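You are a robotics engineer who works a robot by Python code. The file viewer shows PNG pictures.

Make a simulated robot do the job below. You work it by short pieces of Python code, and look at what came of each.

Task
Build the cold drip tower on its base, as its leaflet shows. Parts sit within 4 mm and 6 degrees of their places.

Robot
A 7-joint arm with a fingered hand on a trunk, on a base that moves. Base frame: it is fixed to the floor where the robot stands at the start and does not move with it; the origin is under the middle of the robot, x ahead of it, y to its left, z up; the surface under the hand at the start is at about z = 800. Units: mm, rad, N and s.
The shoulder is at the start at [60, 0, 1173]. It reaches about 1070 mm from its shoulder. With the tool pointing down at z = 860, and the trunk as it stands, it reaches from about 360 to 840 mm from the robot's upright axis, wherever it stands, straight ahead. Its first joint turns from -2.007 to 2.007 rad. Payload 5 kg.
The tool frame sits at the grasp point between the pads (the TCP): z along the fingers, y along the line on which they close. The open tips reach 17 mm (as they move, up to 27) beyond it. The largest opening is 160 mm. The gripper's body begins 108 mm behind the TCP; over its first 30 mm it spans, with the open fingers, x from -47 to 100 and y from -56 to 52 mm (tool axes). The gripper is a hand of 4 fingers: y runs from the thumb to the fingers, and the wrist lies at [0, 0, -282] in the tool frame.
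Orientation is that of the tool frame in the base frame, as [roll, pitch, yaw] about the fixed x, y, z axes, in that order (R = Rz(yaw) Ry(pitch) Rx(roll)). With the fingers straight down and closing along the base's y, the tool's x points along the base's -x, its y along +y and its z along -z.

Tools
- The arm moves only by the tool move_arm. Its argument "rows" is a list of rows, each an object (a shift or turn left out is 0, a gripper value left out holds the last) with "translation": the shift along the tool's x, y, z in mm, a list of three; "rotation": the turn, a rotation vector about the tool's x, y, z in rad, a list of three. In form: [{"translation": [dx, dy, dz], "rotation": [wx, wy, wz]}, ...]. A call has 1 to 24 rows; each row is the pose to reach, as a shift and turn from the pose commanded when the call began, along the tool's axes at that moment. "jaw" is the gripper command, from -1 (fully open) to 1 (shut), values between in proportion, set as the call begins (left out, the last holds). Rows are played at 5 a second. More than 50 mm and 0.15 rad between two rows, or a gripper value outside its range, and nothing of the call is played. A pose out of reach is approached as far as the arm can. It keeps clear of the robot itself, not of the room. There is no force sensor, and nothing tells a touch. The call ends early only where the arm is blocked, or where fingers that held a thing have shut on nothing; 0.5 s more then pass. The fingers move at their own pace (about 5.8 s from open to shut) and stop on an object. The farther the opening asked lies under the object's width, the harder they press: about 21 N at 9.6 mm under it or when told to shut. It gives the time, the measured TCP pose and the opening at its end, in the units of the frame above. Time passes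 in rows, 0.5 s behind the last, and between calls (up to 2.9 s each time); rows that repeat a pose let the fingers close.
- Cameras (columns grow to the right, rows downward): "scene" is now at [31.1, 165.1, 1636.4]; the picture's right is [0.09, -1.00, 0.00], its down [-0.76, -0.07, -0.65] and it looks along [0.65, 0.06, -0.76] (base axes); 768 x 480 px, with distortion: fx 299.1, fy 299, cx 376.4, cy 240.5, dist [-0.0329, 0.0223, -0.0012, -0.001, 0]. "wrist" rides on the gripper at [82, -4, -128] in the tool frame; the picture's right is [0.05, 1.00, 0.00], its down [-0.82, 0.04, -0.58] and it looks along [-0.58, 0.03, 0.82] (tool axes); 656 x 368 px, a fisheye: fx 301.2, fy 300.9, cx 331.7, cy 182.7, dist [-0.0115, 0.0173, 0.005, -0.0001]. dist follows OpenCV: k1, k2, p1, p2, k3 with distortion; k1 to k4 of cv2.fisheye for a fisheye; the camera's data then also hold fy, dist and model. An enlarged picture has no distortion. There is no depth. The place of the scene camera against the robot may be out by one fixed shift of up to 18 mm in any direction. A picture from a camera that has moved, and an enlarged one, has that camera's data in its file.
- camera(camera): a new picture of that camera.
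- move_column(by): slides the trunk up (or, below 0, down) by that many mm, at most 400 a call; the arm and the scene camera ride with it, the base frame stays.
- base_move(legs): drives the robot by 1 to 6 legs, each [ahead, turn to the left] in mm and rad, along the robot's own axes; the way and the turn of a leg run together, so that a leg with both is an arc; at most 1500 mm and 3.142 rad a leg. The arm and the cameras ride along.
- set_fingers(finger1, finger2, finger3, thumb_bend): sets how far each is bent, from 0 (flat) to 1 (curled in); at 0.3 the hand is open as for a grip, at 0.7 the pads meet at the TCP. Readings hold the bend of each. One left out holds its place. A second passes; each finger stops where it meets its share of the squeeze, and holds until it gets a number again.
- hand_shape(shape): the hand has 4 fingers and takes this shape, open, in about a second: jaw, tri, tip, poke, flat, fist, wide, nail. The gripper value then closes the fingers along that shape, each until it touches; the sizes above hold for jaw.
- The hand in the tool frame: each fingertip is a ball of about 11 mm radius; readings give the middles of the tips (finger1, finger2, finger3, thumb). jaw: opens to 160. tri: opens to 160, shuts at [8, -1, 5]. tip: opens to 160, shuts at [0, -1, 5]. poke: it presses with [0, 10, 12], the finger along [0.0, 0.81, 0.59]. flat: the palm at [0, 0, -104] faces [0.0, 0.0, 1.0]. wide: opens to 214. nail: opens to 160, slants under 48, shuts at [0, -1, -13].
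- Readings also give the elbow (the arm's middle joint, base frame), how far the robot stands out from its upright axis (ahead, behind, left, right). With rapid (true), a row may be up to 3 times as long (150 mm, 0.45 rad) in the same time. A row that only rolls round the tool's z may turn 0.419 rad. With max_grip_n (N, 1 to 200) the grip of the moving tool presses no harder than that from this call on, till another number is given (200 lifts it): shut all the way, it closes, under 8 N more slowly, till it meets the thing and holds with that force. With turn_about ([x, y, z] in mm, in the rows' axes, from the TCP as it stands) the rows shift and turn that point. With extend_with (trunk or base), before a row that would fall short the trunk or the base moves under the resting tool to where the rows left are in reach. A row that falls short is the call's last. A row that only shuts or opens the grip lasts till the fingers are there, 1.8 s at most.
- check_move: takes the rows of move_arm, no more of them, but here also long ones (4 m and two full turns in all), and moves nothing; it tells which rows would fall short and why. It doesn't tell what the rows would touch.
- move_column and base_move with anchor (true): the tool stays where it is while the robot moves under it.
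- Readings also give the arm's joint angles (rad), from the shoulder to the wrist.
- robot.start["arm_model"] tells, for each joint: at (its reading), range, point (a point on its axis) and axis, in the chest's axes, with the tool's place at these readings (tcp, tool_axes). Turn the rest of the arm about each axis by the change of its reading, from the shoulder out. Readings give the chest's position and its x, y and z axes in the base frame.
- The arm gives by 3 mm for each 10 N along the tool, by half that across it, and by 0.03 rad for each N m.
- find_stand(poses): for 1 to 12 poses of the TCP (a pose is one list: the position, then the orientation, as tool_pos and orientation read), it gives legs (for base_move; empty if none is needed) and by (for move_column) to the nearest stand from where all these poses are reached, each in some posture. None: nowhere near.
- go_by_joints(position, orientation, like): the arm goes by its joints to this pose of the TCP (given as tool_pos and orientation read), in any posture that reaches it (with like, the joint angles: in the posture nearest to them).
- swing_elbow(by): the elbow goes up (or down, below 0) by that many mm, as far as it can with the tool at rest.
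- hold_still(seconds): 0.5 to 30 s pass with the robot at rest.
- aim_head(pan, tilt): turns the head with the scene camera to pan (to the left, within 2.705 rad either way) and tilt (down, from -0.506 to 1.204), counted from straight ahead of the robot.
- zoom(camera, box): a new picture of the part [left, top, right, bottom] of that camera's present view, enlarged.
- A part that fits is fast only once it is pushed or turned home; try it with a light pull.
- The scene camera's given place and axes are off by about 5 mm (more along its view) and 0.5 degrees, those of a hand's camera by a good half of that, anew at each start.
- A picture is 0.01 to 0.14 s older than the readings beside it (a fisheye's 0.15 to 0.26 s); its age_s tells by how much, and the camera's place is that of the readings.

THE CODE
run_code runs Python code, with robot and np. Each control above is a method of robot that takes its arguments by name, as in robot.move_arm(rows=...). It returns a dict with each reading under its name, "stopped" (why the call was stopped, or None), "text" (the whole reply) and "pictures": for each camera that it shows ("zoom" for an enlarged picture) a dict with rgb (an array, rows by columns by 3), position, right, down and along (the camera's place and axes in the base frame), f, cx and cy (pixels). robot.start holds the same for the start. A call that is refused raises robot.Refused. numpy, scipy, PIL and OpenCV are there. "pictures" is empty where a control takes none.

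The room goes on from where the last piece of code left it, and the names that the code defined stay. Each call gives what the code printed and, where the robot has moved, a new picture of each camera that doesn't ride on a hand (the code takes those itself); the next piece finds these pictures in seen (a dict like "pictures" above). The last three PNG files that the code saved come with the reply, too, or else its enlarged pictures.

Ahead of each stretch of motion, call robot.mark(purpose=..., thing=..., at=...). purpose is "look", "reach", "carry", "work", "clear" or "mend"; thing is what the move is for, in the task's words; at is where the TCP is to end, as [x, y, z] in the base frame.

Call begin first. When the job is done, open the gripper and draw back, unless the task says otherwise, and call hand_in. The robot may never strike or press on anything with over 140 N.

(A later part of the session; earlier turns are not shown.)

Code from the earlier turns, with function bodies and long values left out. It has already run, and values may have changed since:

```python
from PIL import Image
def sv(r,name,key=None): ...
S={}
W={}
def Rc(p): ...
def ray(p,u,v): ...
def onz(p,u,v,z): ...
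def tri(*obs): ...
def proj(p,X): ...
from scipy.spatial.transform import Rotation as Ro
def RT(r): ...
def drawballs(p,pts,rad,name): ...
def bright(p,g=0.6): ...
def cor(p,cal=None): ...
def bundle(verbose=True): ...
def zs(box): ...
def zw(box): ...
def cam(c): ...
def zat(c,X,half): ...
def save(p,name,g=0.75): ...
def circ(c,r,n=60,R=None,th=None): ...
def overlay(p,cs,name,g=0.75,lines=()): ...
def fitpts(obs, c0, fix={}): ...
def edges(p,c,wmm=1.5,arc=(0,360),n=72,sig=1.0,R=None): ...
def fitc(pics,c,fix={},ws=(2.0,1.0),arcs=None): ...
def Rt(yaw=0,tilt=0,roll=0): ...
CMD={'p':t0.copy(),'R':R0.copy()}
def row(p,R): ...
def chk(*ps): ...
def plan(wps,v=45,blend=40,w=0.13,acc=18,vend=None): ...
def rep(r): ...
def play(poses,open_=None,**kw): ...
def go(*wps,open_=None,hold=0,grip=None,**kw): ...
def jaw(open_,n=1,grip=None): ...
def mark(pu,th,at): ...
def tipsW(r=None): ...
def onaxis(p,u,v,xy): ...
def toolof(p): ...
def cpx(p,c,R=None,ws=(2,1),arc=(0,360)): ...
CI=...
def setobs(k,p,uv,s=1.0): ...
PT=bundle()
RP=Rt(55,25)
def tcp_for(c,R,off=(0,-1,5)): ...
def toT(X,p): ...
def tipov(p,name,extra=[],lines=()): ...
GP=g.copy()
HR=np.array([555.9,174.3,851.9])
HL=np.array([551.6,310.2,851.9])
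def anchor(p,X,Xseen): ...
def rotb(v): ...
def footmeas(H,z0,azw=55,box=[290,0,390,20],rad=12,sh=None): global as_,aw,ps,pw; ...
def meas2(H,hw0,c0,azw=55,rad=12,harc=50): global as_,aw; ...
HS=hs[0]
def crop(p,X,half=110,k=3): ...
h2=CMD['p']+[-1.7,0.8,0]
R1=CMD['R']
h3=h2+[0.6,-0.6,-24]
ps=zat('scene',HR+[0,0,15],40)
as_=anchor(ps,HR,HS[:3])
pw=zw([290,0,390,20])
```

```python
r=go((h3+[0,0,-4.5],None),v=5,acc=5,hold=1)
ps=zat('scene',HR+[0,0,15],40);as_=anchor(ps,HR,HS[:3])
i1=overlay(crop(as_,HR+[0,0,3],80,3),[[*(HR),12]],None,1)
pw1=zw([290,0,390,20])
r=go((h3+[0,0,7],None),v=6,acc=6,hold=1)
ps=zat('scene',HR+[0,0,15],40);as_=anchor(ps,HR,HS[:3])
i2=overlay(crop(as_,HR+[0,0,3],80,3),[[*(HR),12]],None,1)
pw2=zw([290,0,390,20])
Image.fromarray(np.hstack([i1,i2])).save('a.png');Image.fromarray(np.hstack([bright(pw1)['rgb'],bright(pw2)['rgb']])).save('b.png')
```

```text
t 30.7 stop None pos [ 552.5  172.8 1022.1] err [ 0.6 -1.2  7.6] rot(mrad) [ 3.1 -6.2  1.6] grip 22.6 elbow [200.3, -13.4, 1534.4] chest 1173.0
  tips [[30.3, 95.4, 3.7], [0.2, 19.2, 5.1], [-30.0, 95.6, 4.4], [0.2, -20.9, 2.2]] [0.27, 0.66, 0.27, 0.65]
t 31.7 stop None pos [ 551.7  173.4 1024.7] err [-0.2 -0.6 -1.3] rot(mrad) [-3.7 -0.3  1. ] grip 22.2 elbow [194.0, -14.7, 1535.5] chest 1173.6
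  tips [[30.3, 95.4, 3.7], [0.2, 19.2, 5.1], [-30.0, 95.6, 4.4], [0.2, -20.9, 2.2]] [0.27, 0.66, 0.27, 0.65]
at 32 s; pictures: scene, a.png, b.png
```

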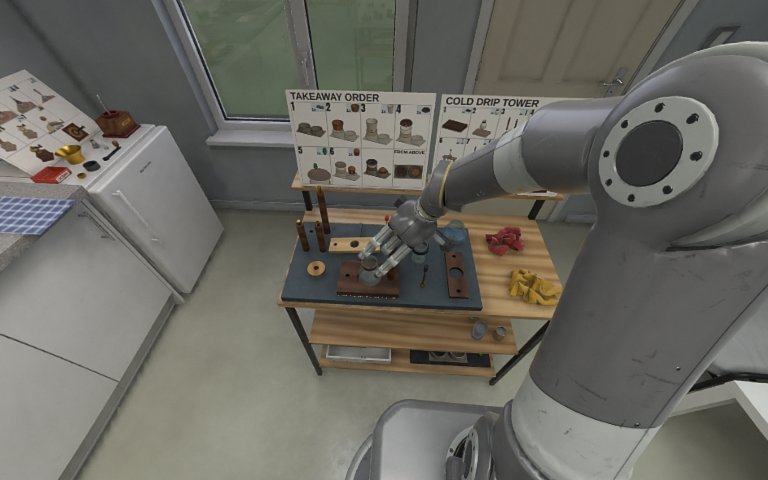

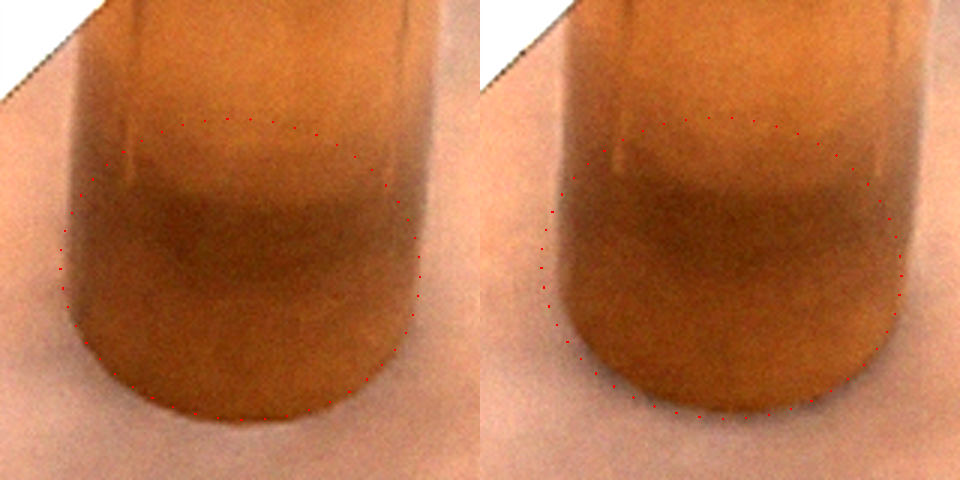

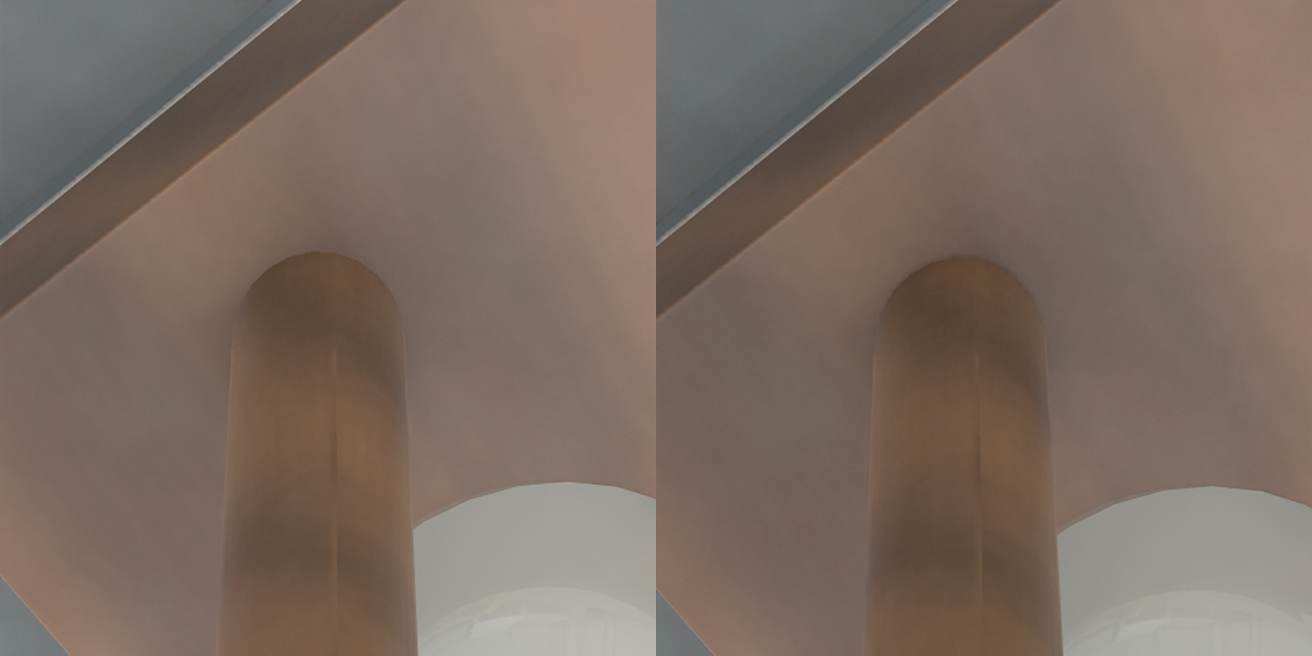

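```python
r=go((h3+[0.5,-0.5,2.5],None),v=6,acc=6)
SEAT1=CMD['p'].copy()
mark('clear','long post',SEAT1+[0,0,75])
r=jaw(46)
g2=GP+[1.0,-60.2,0]+[0.8,-0.6,0]
mark('reach','long post',g2)
r=go((SEAT1+[0,0,85],RP),(g2+[0,0,95],RP),(g2,RP),blend=[25,30],v=42,acc=14,vend=9,hold=1)
pw=zat('wrist',[754,419,1000],45);tipov(pw,'a.png',[[754,418.8,1008,12]]);print(toolof(pw)[1])
ps=zat('scene',HR+[0,0,110],100);overlay(ps,[[*HR,12],[*(HR+[0,0,184]),12],[*(HR+[0,0,212]),5]],'b.png')
```

```text
t 32.2 stop None pos [ 552.   171.8 1023.3] err [-0.4 -1.7  1.8] rot(mrad) [-0.2 -0.5  1.9] grip 22.3 elbow [199.3, -16.0, 1534.3] chest 1173.9
  tips [[30.3, 95.4, 3.7], [0.2, 19.2, 5.1], [-30.0, 95.6, 4.4], [0.2, -20.9, 2.2]] [0.27, 0.66, 0.27, 0.65]
t 33.7 stop None pos [ 552.2  171.7 1018.8] err [-0.2 -1.8 -2.7] rot(mrad) [-1.6 -0.7  0.5] grip 46.4 elbow [202.0, -15.4, 1535.7] chest 1173.8
  tips [[29.6, 123.9, -13.8], [-0.4, 32.9, 6.2], [-29.9, 122.5, -14.0], [-0.8, -34.4, 3.2]] [0.01, 0.59, 0.03, 0.58]
t 37.2 stop None pos [750.6 416.9 998.4] err [-1.5  0.4  1.4] rot(mrad) [ 3.3 -1.7 -0.1] grip 46.4 elbow [370.4, 114.5, 1380.6] chest 1173.8
  tips [[29.9, 124.9, -14.7], [-0.4, 32.9, 6.2], [-29.9, 124.6, -14.9], [-0.8, -34.4, 3.2]] [0.01, 0.59, 0.01, 0.58]
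[751.9 417.8 998.7]
at 37 s; pictures: scene, a.png, b.png
```

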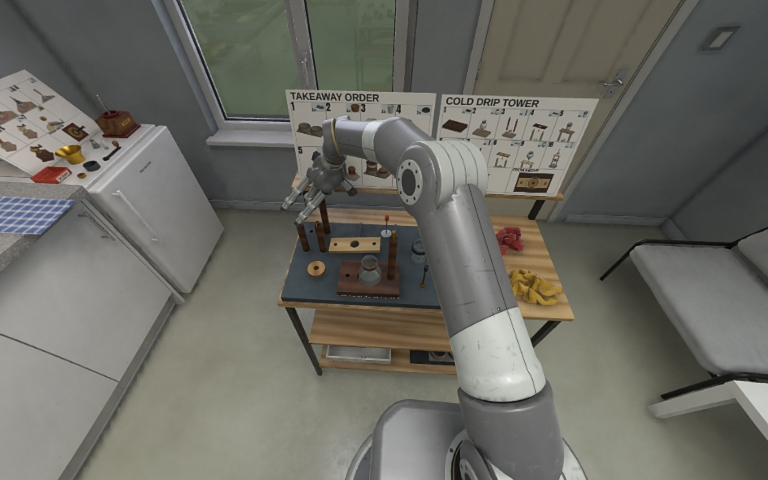

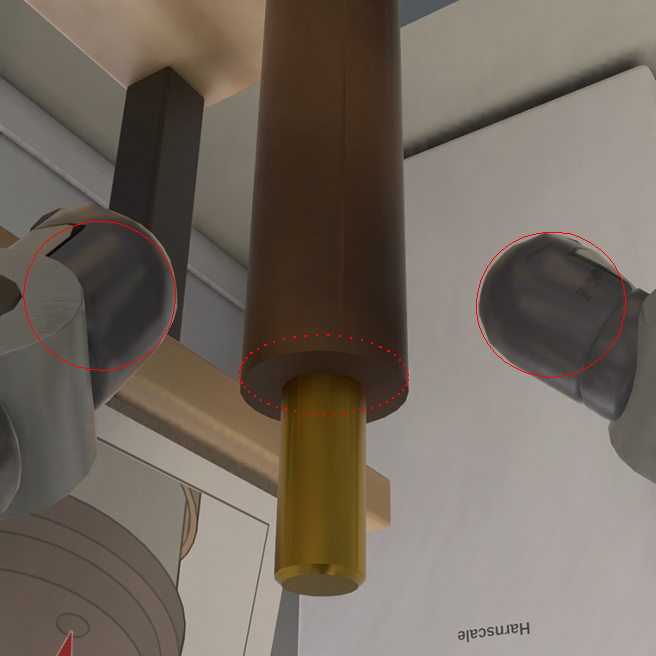

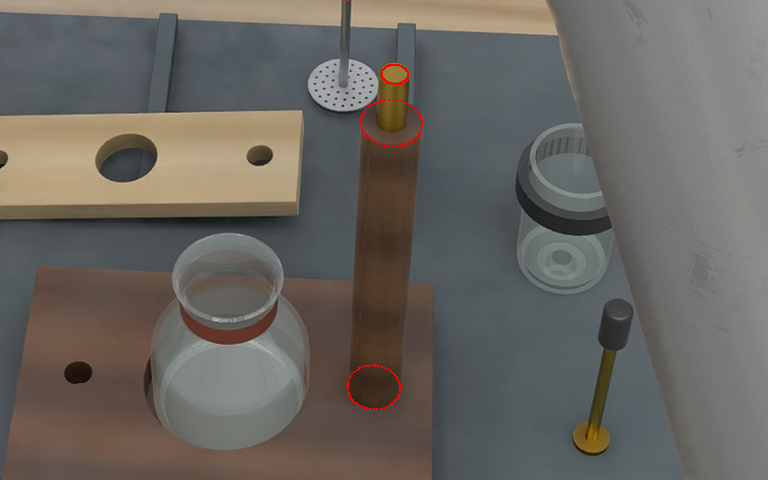

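```python
r=jaw(12)
h=np.r_[HL[:2]+[-2.2,-2.0],1045]
mark('carry','long post',h+[0,0,-22])
ps_=plan([(g2+[0,0,55],None),([730,345,1085],None),(h+[0,0,40],None),(h,None)],blend=[22,40,22],v=40,acc=7,vend=8)
r=play(ps_+[ps_[-1]]*2);print(len(ps_))
pw=zw([290,0,390,20]);ps=zat('scene',HL+[0,0,15],40)
HS=np.array([551.6,310.4,851.9])
save(pw,'a.png');save(crop(ps,HL+[0,0,15]),'b.png',1)
```

```text
t 38.5 stop None pos [750.4 416.9 998.1] err [-1.7  0.4  1.1] rot(mrad) [ 4.4 -0.2  0.8] grip 20.2 elbow [370.4, 114.5, 1380.6] chest 1173.8
  tips [[29.4, 114.0, -6.0], [-0.2, 18.4, 6.0], [-29.4, 115.1, -6.7], [0.3, -23.5, 3.5]] [0.1, 0.66, 0.09, 0.64]
t 41.8 stop None pos [ 548.5  306.4 1044.1] err [-0.9 -1.8 -0.9] rot(mrad) [ 1.2 -1.3  3.5] grip 19.9 elbow [213.9, 30.1, 1531.3] chest 1174.0
  tips [[29.6, 94.7, 5.6], [-0.2, 18.4, 6.0], [-30.9, 94.8, 3.6], [0.3, -23.5, 3.5]] [0.26, 0.66, 0.27, 0.64]
14
at 42 s; pictures: scene, a.png, b.png
```

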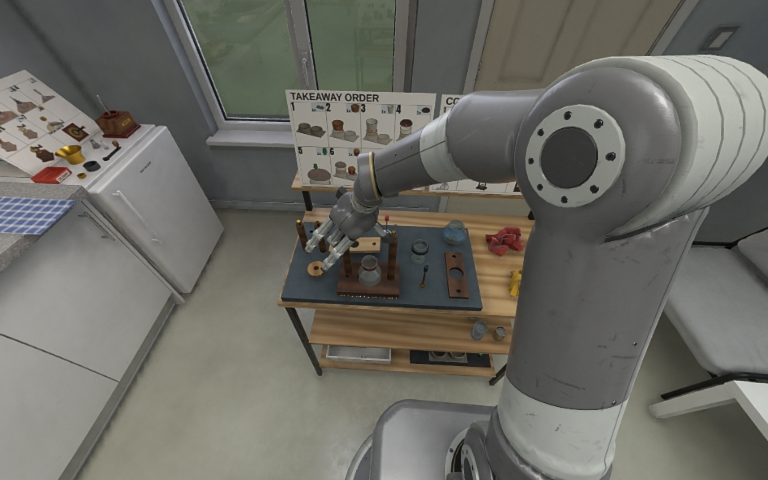

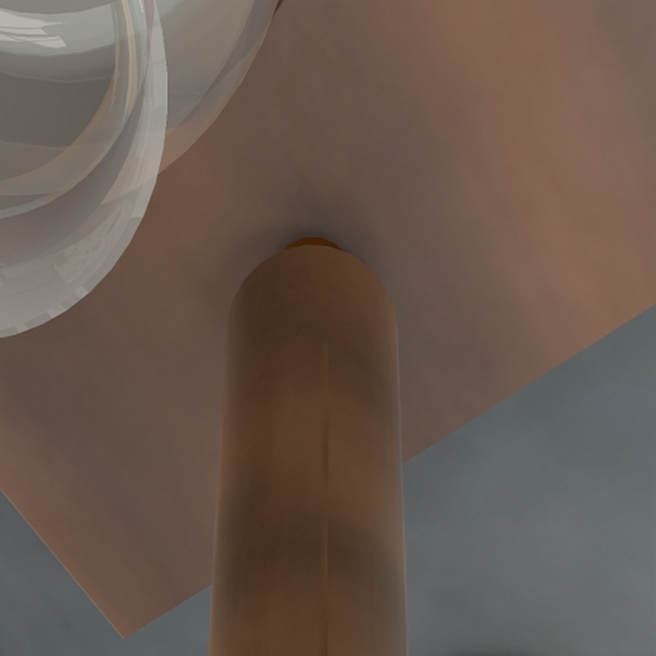

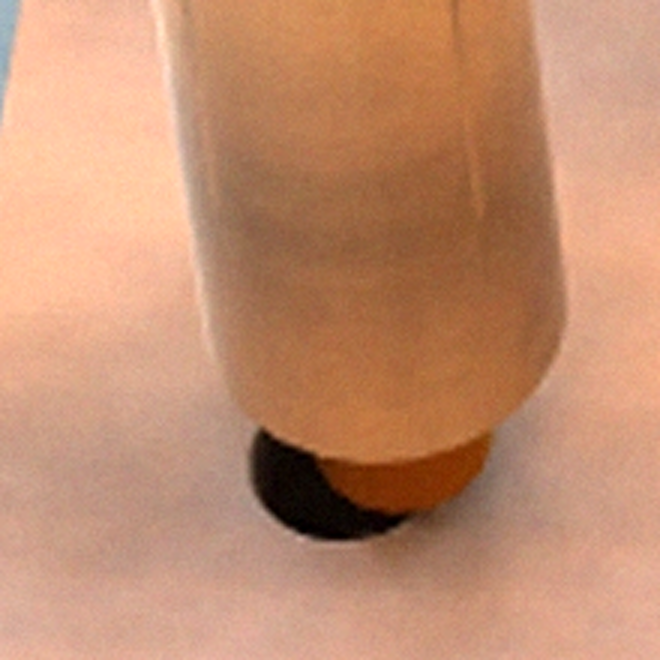

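```python
pc=crop(ps,HL+[0,0,15])
hs=fitpts([(pc,[(250,465),(262,505),(295,533),(340,542),(385,533),(412,515),(260,430)])],[*HL,6.4],{2:HL[2],3:6.4});print(hs);HS=hs[0]
aw=anchor(pw,PT['base FL'],onz(cor(pw),125,637,851.9));as_=anchor(ps,HL,HS[:3]);ac=anchor(pc,HL,HS[:3])
print(onz(cor(pw),125,637,851.9)-PT['base FL'])
wood=fitpts([(aw,[(228,320),(245,278),(280,252),(313,245),(347,252),(382,280),(398,325)]),(ac,[(207,345),(240,412),(300,450),(385,464),(470,443),(540,390),(568,315)])],[550,305,873,11.8],{3:11.8});print(wood,wood[0][:3]-HL)
pin=fitpts([(ac,[(315,460),(345,497),(410,513),(465,490),(495,435)])],[550,305,857.5,5.8],{2:857.5,3:5.8});print(pin,pin[0][:3]-HL)
d=-(wood[0][:2]+pin[0][:2]-2*HL[:2])/2
r=go((CMD['p']+[d[0],d[1],-1],None),v=4,acc=4,hold=2)
pw=zw([290,0,390,20]);ps=zat('scene',HL+[0,0,15],40)
save(pw,'a.png');save(crop(ps,HL+[0,0,15]),'b.png',1)
```

```text
(array([551.5, 310.3, 851.9,   6.4]), 0.03)
[0.3 2.9 0. ]
(array([551.2, 306. , 870. ,  11.8]), 0.1) [-0.4 -4.2 18.1]
(array([549.9, 305.6, 857.5,   5.8]), 0.01) [-1.7 -4.6  5.6]
t 42.7 stop None pos [ 549.8  310.  1042.6] err [-0.6 -2.6 -1.4] rot(mrad) [ 2.7 -2.5 -0.6] grip 19.9 elbow [215.9, 32.9, 1526.1] chest 1174.0
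  tips [[29.6, 94.7, 5.6], [-0.2, 18.4, 6.0], [-30.9, 94.8, 3.6], [0.3, -23.5, 3.5]] [0.26, 0.66, 0.27, 0.64]
at 43 s; pictures: scene, a.png, b.png
```

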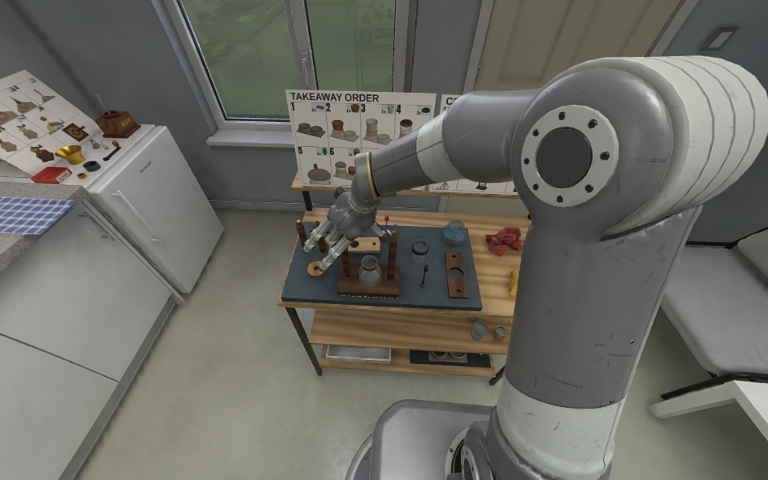

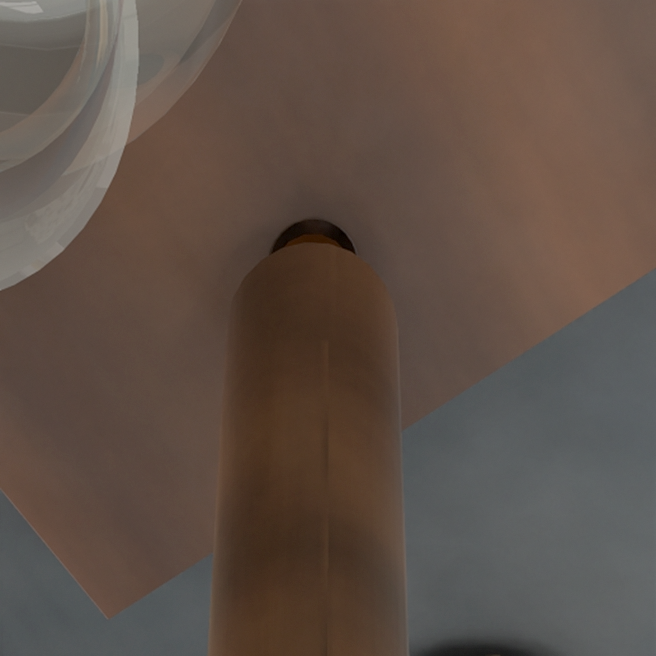

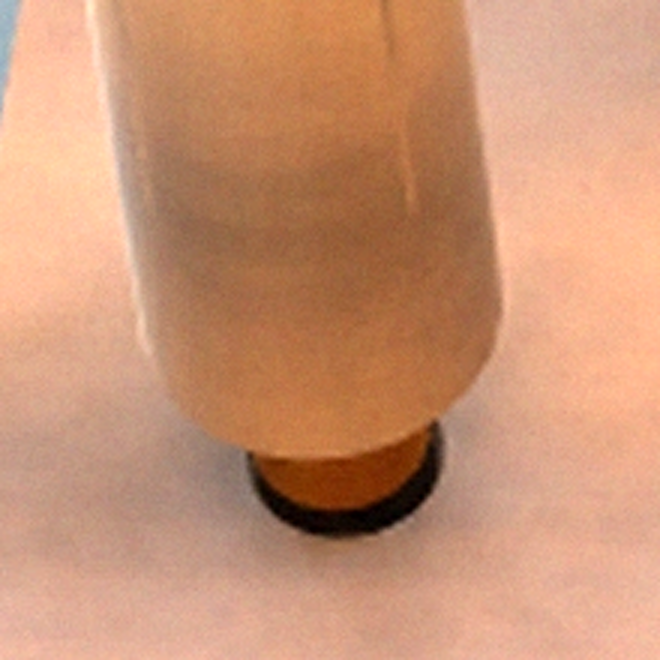

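```python
h2=CMD['p'].copy();R1=CMD['R']
r=play([(h2+[0,0,-d],R1) for d in (2.5,6,11,16,20,22)])
ps=zat('scene',HL+[0,0,15],40);as_=anchor(ps,HL,HS[:3])
overlay(crop(as_,HL+[0,0,3]),[[*(HL),11.7]],'b.png',1)
print(r['joint angles'])
print(chk(([552,310,1110],RP),([603,-36,1100],Rt(1.4)),([603,-36,842],Rt(1.4)),([603,-36,1100],Rt(30)),([554,242,1100],Rt(91.8)),([554,242,1050],Rt(91.8))))
print(chk(([552,310,1110],RP),([603,-36,1100],Rt(1.4)),([603,-36,842],Rt(1.4)),([603,-36,1100],Rt(-30)),([554,242,1100],Rt(-88.2)),([554,242,1050],Rt(-88.2))))
```

```text
t 44.3 stop None pos [ 550.7  312.7 1026.1] err [0.3 0.1 4.1] rot(mrad) [ 4.6 -5.   1. ] grip 20.3 elbow [227.6, 33.1, 1522.9] chest 1174.1
  tips [[29.6, 94.7, 5.6], [-0.3, 18.4, 6.5], [-30.9, 94.8, 3.6], [0.3, -23.5, 3.5]] [0.26, 0.66, 0.27, 0.64]
[-0.105, 0.36, 0.419, 2.011, 0.026, 0.473, -2.304]
every row is in reach
fingertips at the last pose, as now bent (base frame): [[460.0, 209.0, 1045.0], [536.0, 241.0, 1044.0], [459.0, 269.0, 1046.0], [577.0, 243.0, 1046.0]]
every row is in reach
fingertips at the last pose, as now bent (base frame): [[648.0, 275.0, 1045.0], [572.0, 242.0, 1044.0], [649.0, 215.0, 1046.0], [531.0, 241.0, 1046.0]]
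at 44 s; pictures: scene, b.png
```

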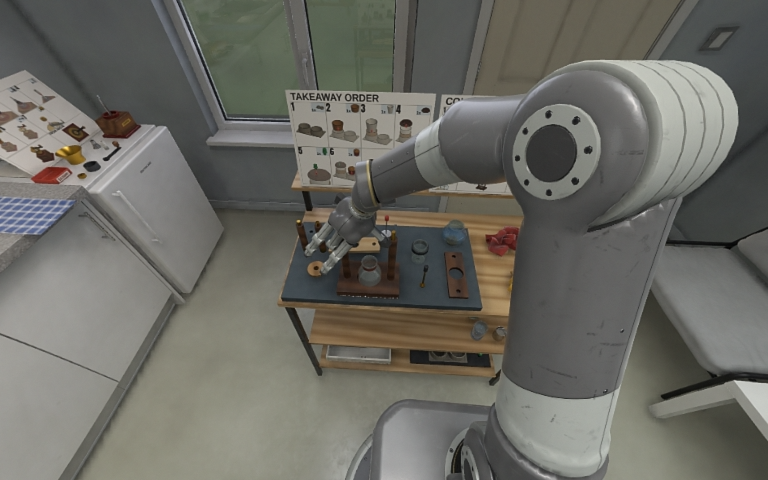

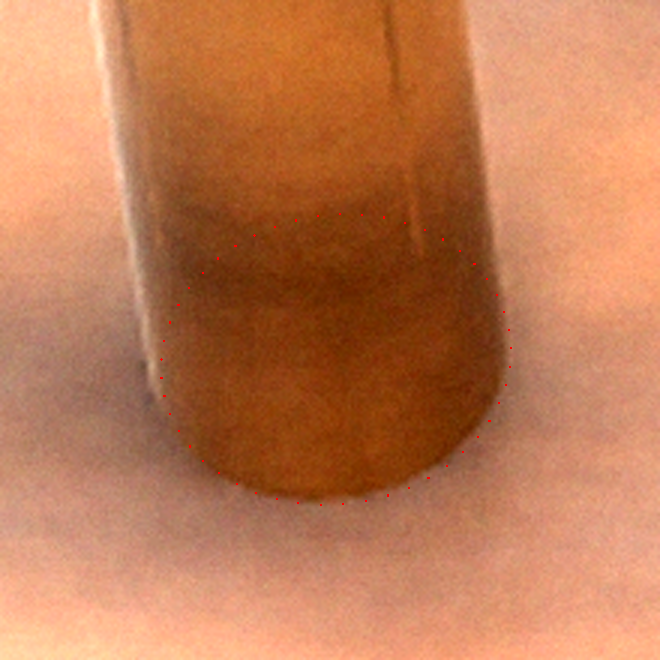

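```python
mark('clear','long post',CMD['p']+[0,0,90])
r=robot.hand_shape(shape='jaw');rep(r)
DC=np.array([603,-36.5,835.5]);RD=Rt(1.4)
mark('reach','dark shelf',DC+[0,1,6])
r=go((CMD['p']+[0,0,100],RP),([595,10,1122],Rt(10,4)),([602.5,-35.5,1020],RD),([602.5,-35.5,868],RD),open_=80,blend=[25,50,40],v=46,acc=16,vend=12,hold=1)
w6=cam('wrist');print(toolof(w6)[1])
pw=zat('wrist',DC+[-20,0,0],90);overlay(pw,[[*PT['dark hC'],23.8],[*PT['dark hN'],6.7],[*PT['dark hF'],6.7]],'a.png')
for k in ('dark hN','dark hC','dark hF'): print(k,PT[k],fitc([pw],[*PT[k],CI[k][3]],fix={2:835.5},ws=(3,1.5,0.7)))
ps=zat('scene',[554,242,1050],62);overlay(ps,[[*(HR+[0,0,184]),11.6],[*(HR+[0,0,212]),5],[*(HL+[0,0,184]),11.6],[*(HL+[0,0,212]),5]],'b.png');PINS=ps
```

```text
t 45.2 stop None pos [ 550.7  313.6 1021.4] err [ 0.3  1.  -0.6] rot(mrad) [ 3.3 -1.7  0.9] grip 160.0 elbow [229.3, 33.3, 1522.3] chest 1174.0
  tips [[29.8, 90.5, 6.1], [-0.2, 83.5, 8.8], [-30.3, 91.3, 6.0], [0.5, -87.9, 5.9]] [0.3, 0.33, 0.3, 0.31]
t 49.3 stop None pos [604.3 -35.6 867.2] err [ 1.8 -0.1 -0.8] rot(mrad) [ 0.5  4.  -1.8] grip 79.4 elbow [341.1, -27.1, 1443.1] chest 1174.0
  tips [[29.8, 50.1, 6.3], [-0.1, 49.0, 6.1], [-30.6, 49.3, 6.7], [-0.5, -52.3, 3.8]] [0.5, 0.5, 0.5, 0.5]
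[604.2 -34.4 867.4]
dark hN [534.9 -38.2 835.3] (array([534. , -37.3, 835.5,   6.9]), 0.08)
dark hC [603.  -36.5 835.3] (array([601.4, -35.4, 835.5,  23.6]), 0.05)
dark hF [671.2 -34.8 835.3] (array([668.8, -33.6, 835.5,   6.5]), 0.06)
at 49 s; pictures: scene, a.png, b.png
```

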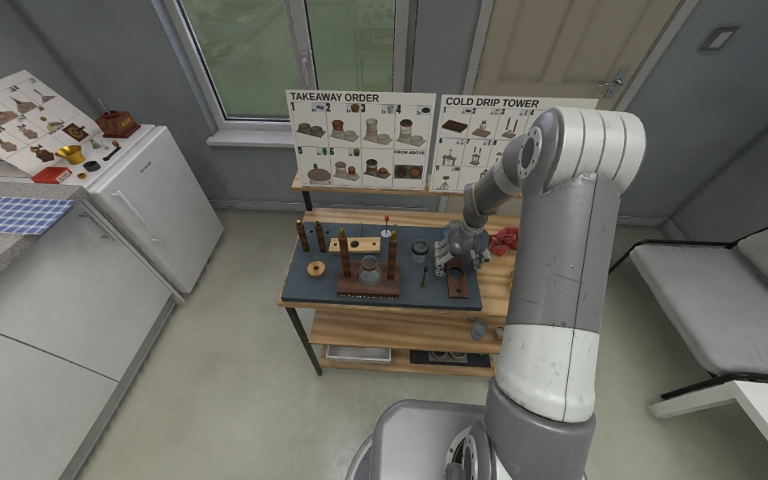

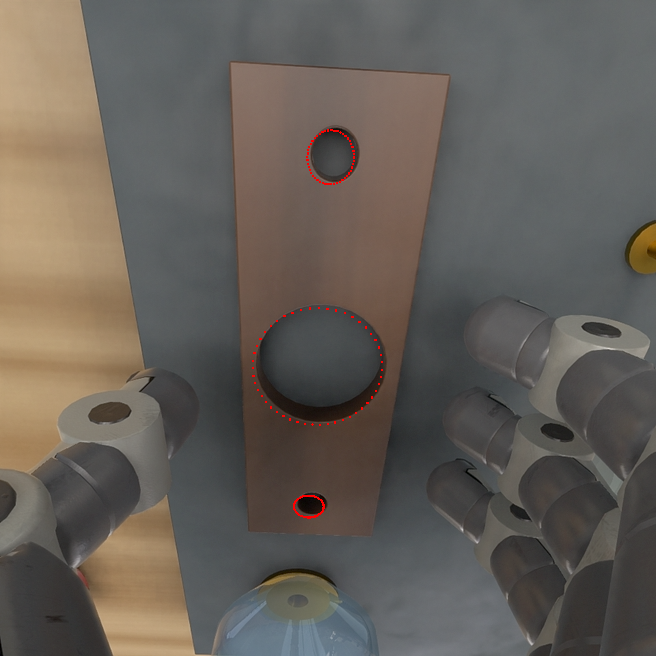

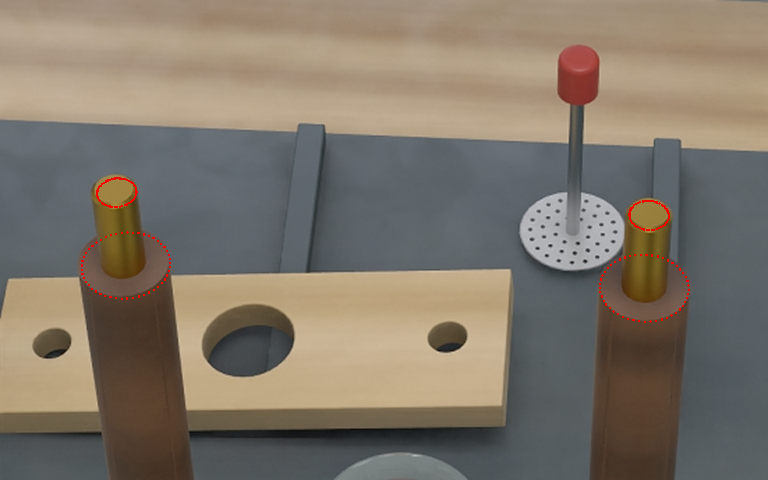

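```python
RD=Rt(1.4,0,1.3)
r=go(([601.5,-36,840.3],RD),open_=72,v=12,acc=8)
r=jaw(49)
w7=cam('wrist');save(w7,'a.png');print(toolof(w7)[1])
ps=zat('scene',DC+[0,0,20],75);tipov(ps,'b.png')
pw=zat('wrist',DC+[-20,0,0],80);DK0=pw
for k in ('dark hN','dark hC','dark hF'): print(k,PT[k],fitc([pw],[*PT[k],CI[k][3]],fix={2:835.5},ws=(3,1.5,0.7)))
```

```text
t 50.6 stop None pos [602.5 -36.9 841.7] err [ 1.  -0.9  1.4] rot(mrad) [-8.  -2.2 -0.9] grip 70.9 elbow [352.7, -33.0, 1428.9] chest 1174.2
  tips [[30.5, 46.4, 6.0], [0.4, 46.5, 5.8], [-29.5, 46.6, 5.8], [-0.1, -47.4, 3.4]] [0.52, 0.52, 0.52, 0.52]
t 51.9 stop None pos [602.8 -37.6 842.2] err [ 1.3 -1.6  1.9] rot(mrad) [-8.  -2.2 -0.9] grip 55.1 elbow [352.7, -33.0, 1428.9] chest 1174.1
  tips [[29.6, 37.6, 5.8], [0.5, 37.7, 6.1], [-29.7, 37.5, 6.2], [0.3, -39.4, 3.7]] [0.56, 0.56, 0.56, 0.56]
[602.1 -37.  841.9]
dark hN [534.9 -38.2 835.3] (array([534. , -39.3, 835.5,   6.9]), 0.09)
dark hC [603.  -36.5 835.3] (array([602. , -37.3, 835.5,  23.8]), 0.06)
dark hF [671.2 -34.8 835.3] (array([669.8, -35.3, 835.5,   6.6]), 0.09)
at 52 s; pictures: scene, a.png, b.png
```

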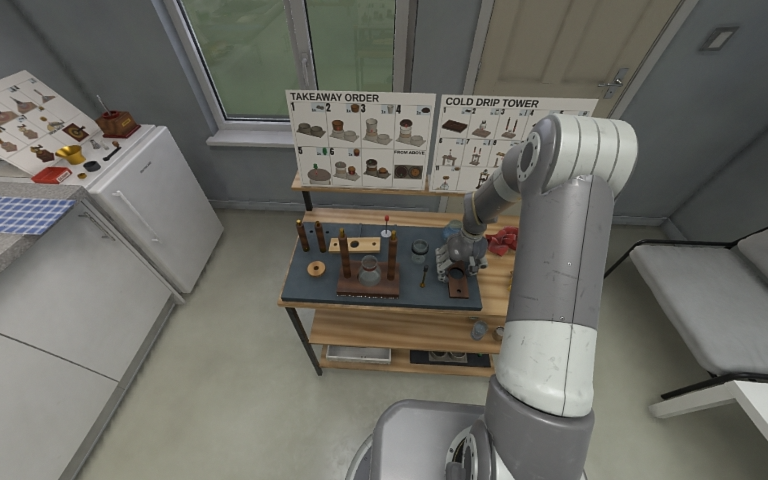

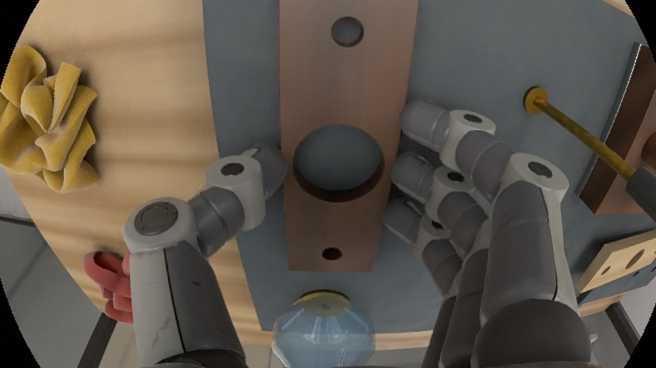

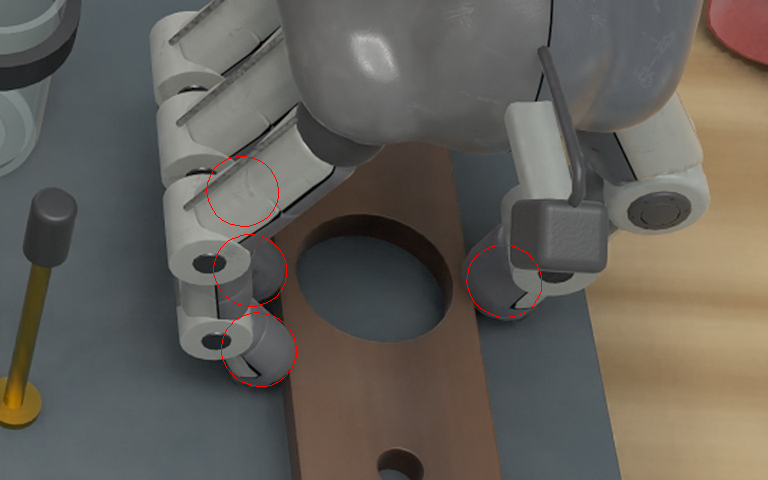

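```python
PR=fitc([PINS],[*(HR+[0,0,211]),5.9],fix={2:1063},ws=(1,0.6),arcs=[(-100,100)]);PL=fitc([PINS],[*(HL+[0,0,211]),5.9],fix={2:1063},ws=(1,0.6),arcs=[(-85,115)]);print(PR,PL)
print(fitc([PINS],[*(HR+[0,0,184]),11.6],fix={2:1036},ws=(1,0.6)),fitc([PINS],[*(HL+[0,0,184]),11.6],fix={2:1036},ws=(1,0.6)))
def Rz(a): return Ro.from_euler('z',a,degrees=True).as_matrix()
g=CMD['p'].copy();RD=Rt(1.4,0,0.9)
RE=Rz(-89.85)@RD
mark('carry','dark shelf',[554,242,1054])
r=go((g+[0,0,150],RD),([585,30,1115],Rz(-35)@RD),([554.5,242.5,1120],RE),([554.5,242.5,1090],RE),blend=[50,50,20],v=42,acc=8,vend=9,hold=2)
w8=cam('wrist');save(w8,'a.png');print(toolof(w8)[1],r['joint angles'])
ps=zat('scene',[554,242,1070],62);save(ps,'b.png')
pw=zat('wrist',HL+[0,0,225],25);save(pw,'c.png')
```

```text
(array([ 557.2,  174.3, 1063. ,    5.6]), 0.1) (array([ 552.8,  310.8, 1063. ,    5.4]), 0.1)
(array([ 556.8,  174.5, 1036. ,   12. ]), 0.04) (array([ 552.8,  311.2, 1036. ,   12. ]), 0.03)
t 56.9 stop None pos [ 555.4  243.6 1091.6] err [0.9 1.1 1.6] rot(mrad) [-1.1  3.1 -0.9] grip 54.6 elbow [220.7, 86.7, 1519.8] chest 1173.8
  tips [[29.6, 37.6, 5.8], [0.5, 37.7, 6.1], [-29.7, 37.5, 6.2], [0.3, -39.4, 3.7]] [0.56, 0.56, 0.56, 0.57]
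[ 552.8  242.5 1090.6] [-0.501, 0.38, -0.052, 1.667, -0.34, 1.274, 0.068]
at 57 s; pictures: scene, a.png, b.png, c.png
```

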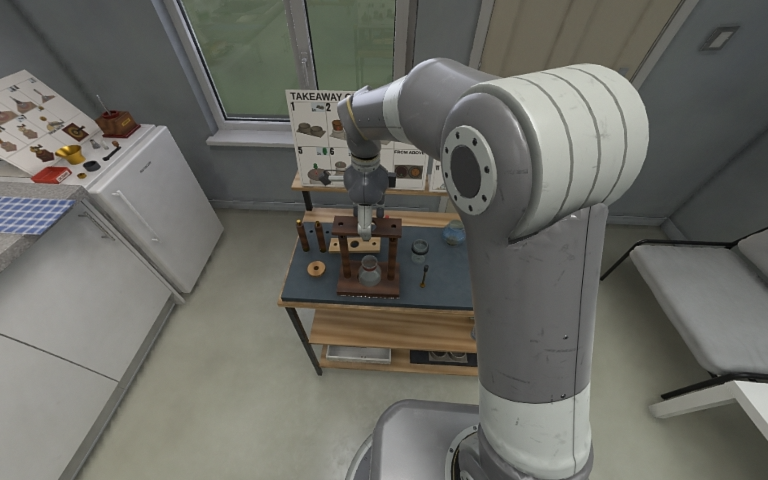

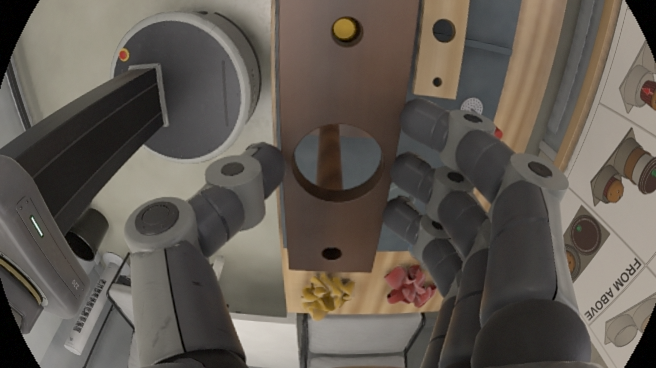

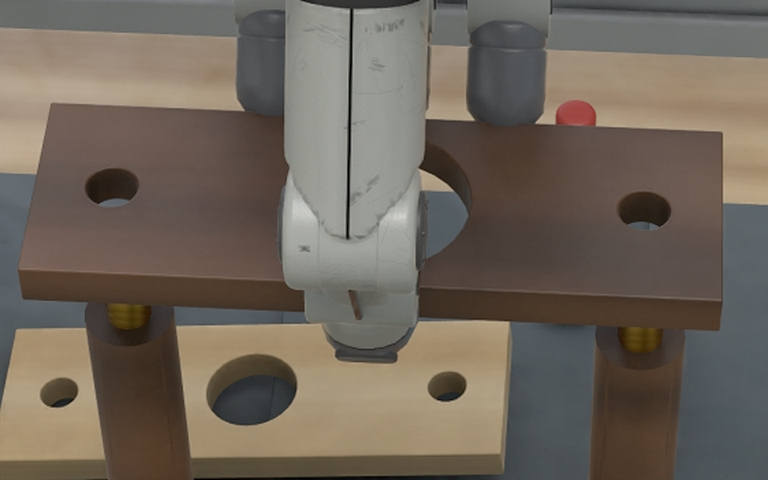

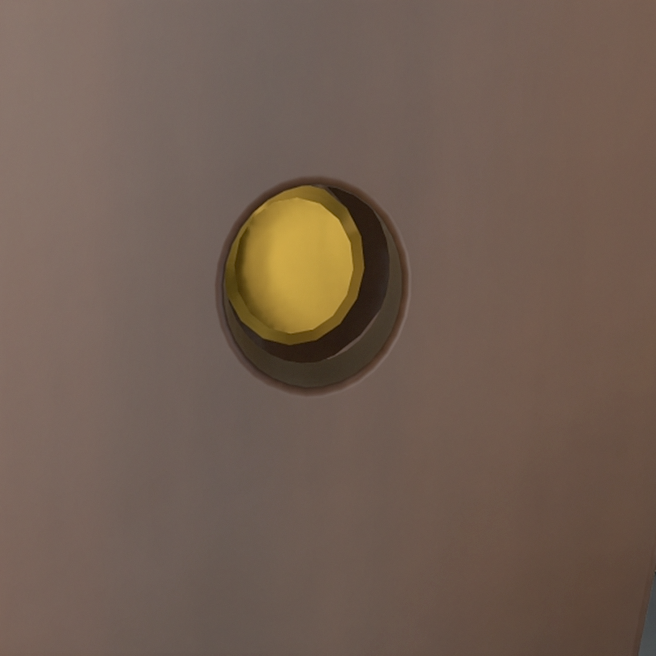

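```python
np.set_printoptions(precision=2)
zt=1084.6
pin=fitpts([(pw,[(224,275),(305,185),(364,258),(288,345),(250,205),(345,210),(345,312),(240,320)])],[552,310,1062,6],{2:1062});print('pin',pin)
hn=fitc([pw],[*onz(cor(pw),313,285,zt),6.9],fix={2:zt},ws=(1,.5));print('hole near',hn, 'offset',hn[0][:2]-pin[0][:2])
pf=zat('wrist',[555,215,1085],45)
hf=fitc([pf],[*(hn[0][:2]+[4,-136]),zt,6.7],fix={2:zt},ws=(3,1.5,.7));hc=fitc([pf],[*(hn[0][:2]+[2,-68]),zt,23.8],fix={2:zt},ws=(3,1.5,.7));print('far',hf,'centre',hc)
overlay(pf,[hf[0],hc[0]],'a.png')
sl=fitc([ps],[*onz(cor(ps),111,187,zt),6.7],fix={2:zt});sr=fitc([ps],[*onz(cor(ps),644,211,zt),6.7],fix={2:zt});print('scene',sl,sr)
for uv in [(52,102),(723,131),(19,269),(721,301)]: print(onz(cor(ps),*uv,zt))
```

```text
pin (array([ 550.22,  309.76, 1062.  ,    5.97]), 0.06)
hole near (array([ 550.71,  310.45, 1084.6 ,    6.89]), 0.1) offset [0.49 0.69]
far (array([ 554.44,  175.52, 1084.6 ,    6.65]), 0.08) centre (array([ 552.43,  242.85, 1084.6 ,   23.88]), 0.1)
scene (array([ 552.65,  311.49, 1084.6 ,    6.84]), 0.13) (array([ 556.6 ,  175.7 , 1084.6 ,    6.74]), 0.06)
[ 581.73  332.18 1084.6 ]
[ 586.75  156.65 1084.6 ]
[ 522.45  329.77 1084.6 ]
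[ 527.39  155.16 1084.6 ]
at 57 s; pictures: a.png
```

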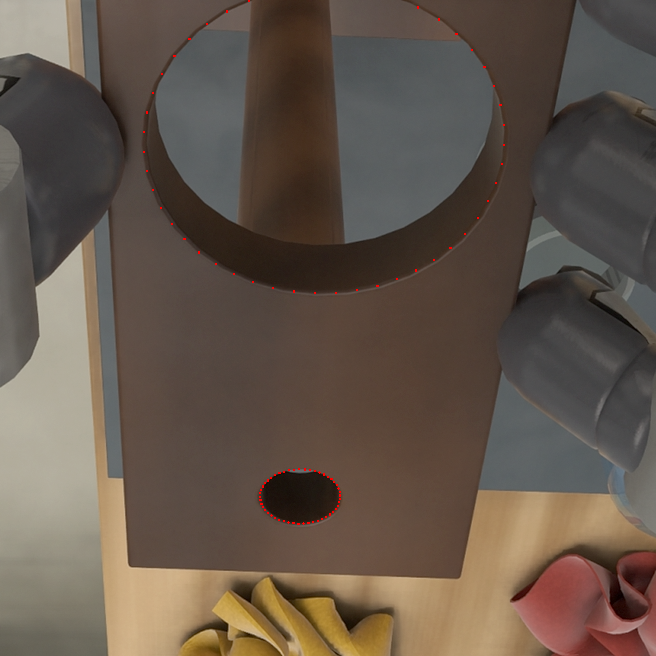

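```python
h2=CMD['p']+[-0.3,-0.9,0];R1=CMD['R']
r=play([(h2+[0,0,-d],R1) for d in (3,6.5,9,11.5,13.5,14)])
ps=zat('scene',[554,242,1070],62);save(ps,'b.png')
pw=zat('wrist',HL+[0,0,215],25);save(pw,'c.png')
z=zt-14
print(fitc([ps],[552.6,310.8,z,6.7],fix={2:z}),fitc([ps],[556.6,175,z,6.7],fix={2:z}))
```

```text
t 58.5 stop None pos [ 554.4  242.  1075.3] err [ 0.2  0.4 -0.7] rot(mrad) [-1.08  3.09 -0.85] grip 54.6 elbow [223.1, 87.8, 1516.8] chest 1173.8
  tips [[29.6, 37.6, 5.8], [0.5, 37.7, 6.1], [-29.7, 37.5, 6.2], [0.3, -39.4, 3.7]] [0.56, 0.56, 0.56, 0.57]
(array([ 550.72,  309.56, 1070.6 ,    6.78]), 0.08) (array([ 554.63,  174.21, 1070.6 ,    6.76]), 0.07)
at 58 s; pictures: scene, b.png, c.png
```

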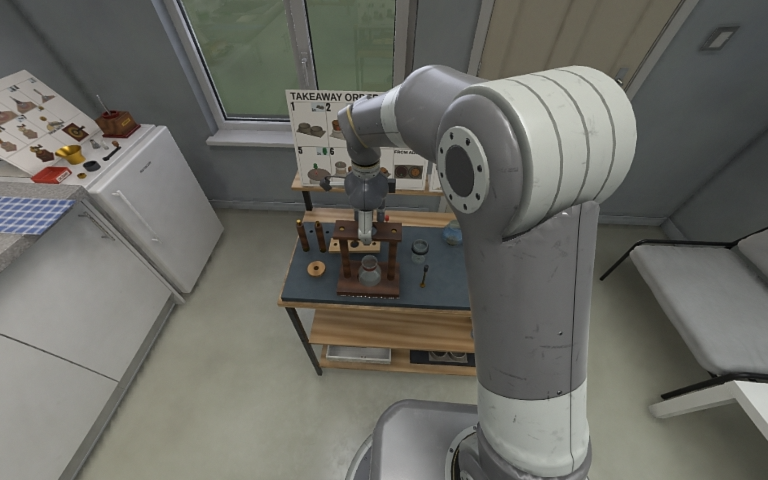

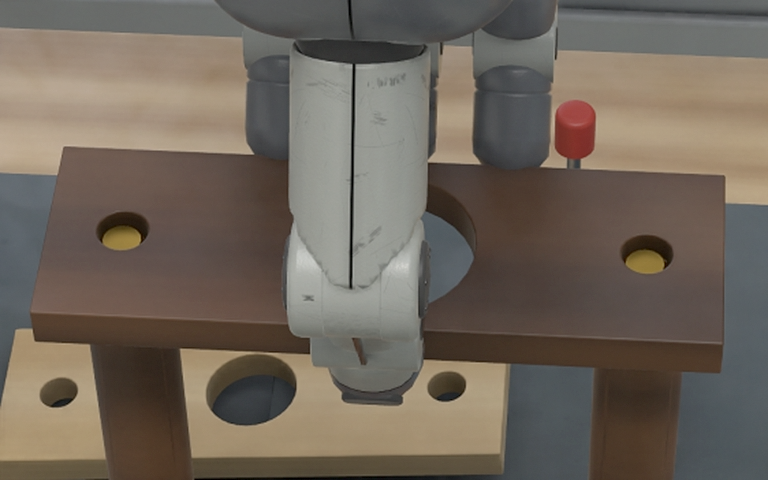

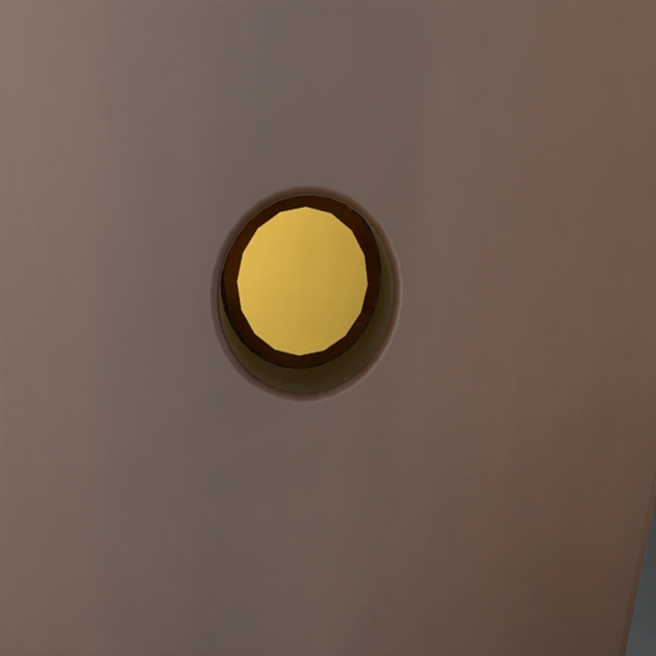

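```python
r=go((h2+[0.6,0.4,-38],None),v=7,acc=6)
ps=zat('scene',[554,242,1060],62);save(ps,'a.png');z=1048
a=fitc([ps],[552.6,310.8,z,6.8],fix={2:z},ws=(1,.6),arcs=[(90,270)]);b=fitc([ps],[556.6,175,z,6.8],fix={2:z},ws=(1,.6),arcs=[(90,270)]);print(a,b)
if r['tool_pos'][2]<1057:
    mark('clear','dark shelf',CMD['p']+[0,0,55])
    r=robot.hand_shape(shape='tip');rep(r)
    CU=fitpts([(S['cup'],[(310,125),(405,56),(502,132),(408,201)]),(W['cup'],[(182,455),(305,347),(438,468),(315,572)])],[652,88,910,23])[0];print(CU)
    RC=Rt(-88)
    g=tcp_for([CU[0],CU[1],885],RC)
    mark('reach','cup',g)
    r=go((CMD['p']+[0,0,60],RC),([g[0],g[1],1112],RC),(g+[0,0,40],RC),open_=74,blend=[25,60],v=40,acc=12,vend=10,hold=1)
    pw=zat('wrist',CU[:3]-[0,0,15],50);overlay(pw,[CU,[CU[0],CU[1],890,28]],'b.png');print(toolof(pw)[1])
    print(fitc([pw],CU,fix={3:23.2},ws=(2,1)))
    SH1=zat('scene',[554,242,1050],62);save(SH1,'c.png')
```

```text
t 59.8 stop None pos [ 552.6  242.5 1055.1] err [-2.2  0.5  3.1] rot(mrad) [ 1.    0.14 -3.85] grip 55.1 elbow [228.1, 90.0, 1513.1] chest 1174.0
  tips [[29.6, 37.6, 5.8], [0.5, 37.7, 6.1], [-29.7, 37.5, 6.2], [0.3, -39.4, 3.7]] [0.56, 0.56, 0.56, 0.56]
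(array([ 552.9 ,  310.96, 1048.  ,    6.9 ]), 0.05) (array([ 556.75,  174.85, 1048.  ,    6.93]), 0.06)
t 60.7 stop None pos [ 553.8  242.4 1050.4] err [-1.   0.4 -1.6] rot(mrad) [-1.    0.09 -1.85] grip 159.9 elbow [234.5, 90.5, 1508.1] chest 1173.8
  tips [[30.2, 121.1, -11.9], [-0.1, 88.8, 6.9], [-30.2, 117.1, -7.9], [0.1, -89.1, 6.3]] [0.05, 0.31, 0.09, 0.31]
[659.65  85.47 899.98  23.13]
t 64.1 stop None pos [660.1  83.5 930.5] err [-0.55 -2.01  0.5 ] rot(mrad) [-2.01  0.34  1.3 ] grip 73.9 elbow [338.7, 54.8, 1438.0] chest 1174.2
  tips [[30.0, 125.3, -14.9], [-0.3, 47.1, 6.1], [-29.8, 122.5, -13.2], [0.2, -50.2, 3.9]] [0.01, 0.52, 0.02, 0.51]
[658.54  82.15 931.53]
(array([658.28,  86.05, 902.08,  23.2 ]), 0.34)
at 64 s; pictures: scene, a.png, b.png, c.png
```

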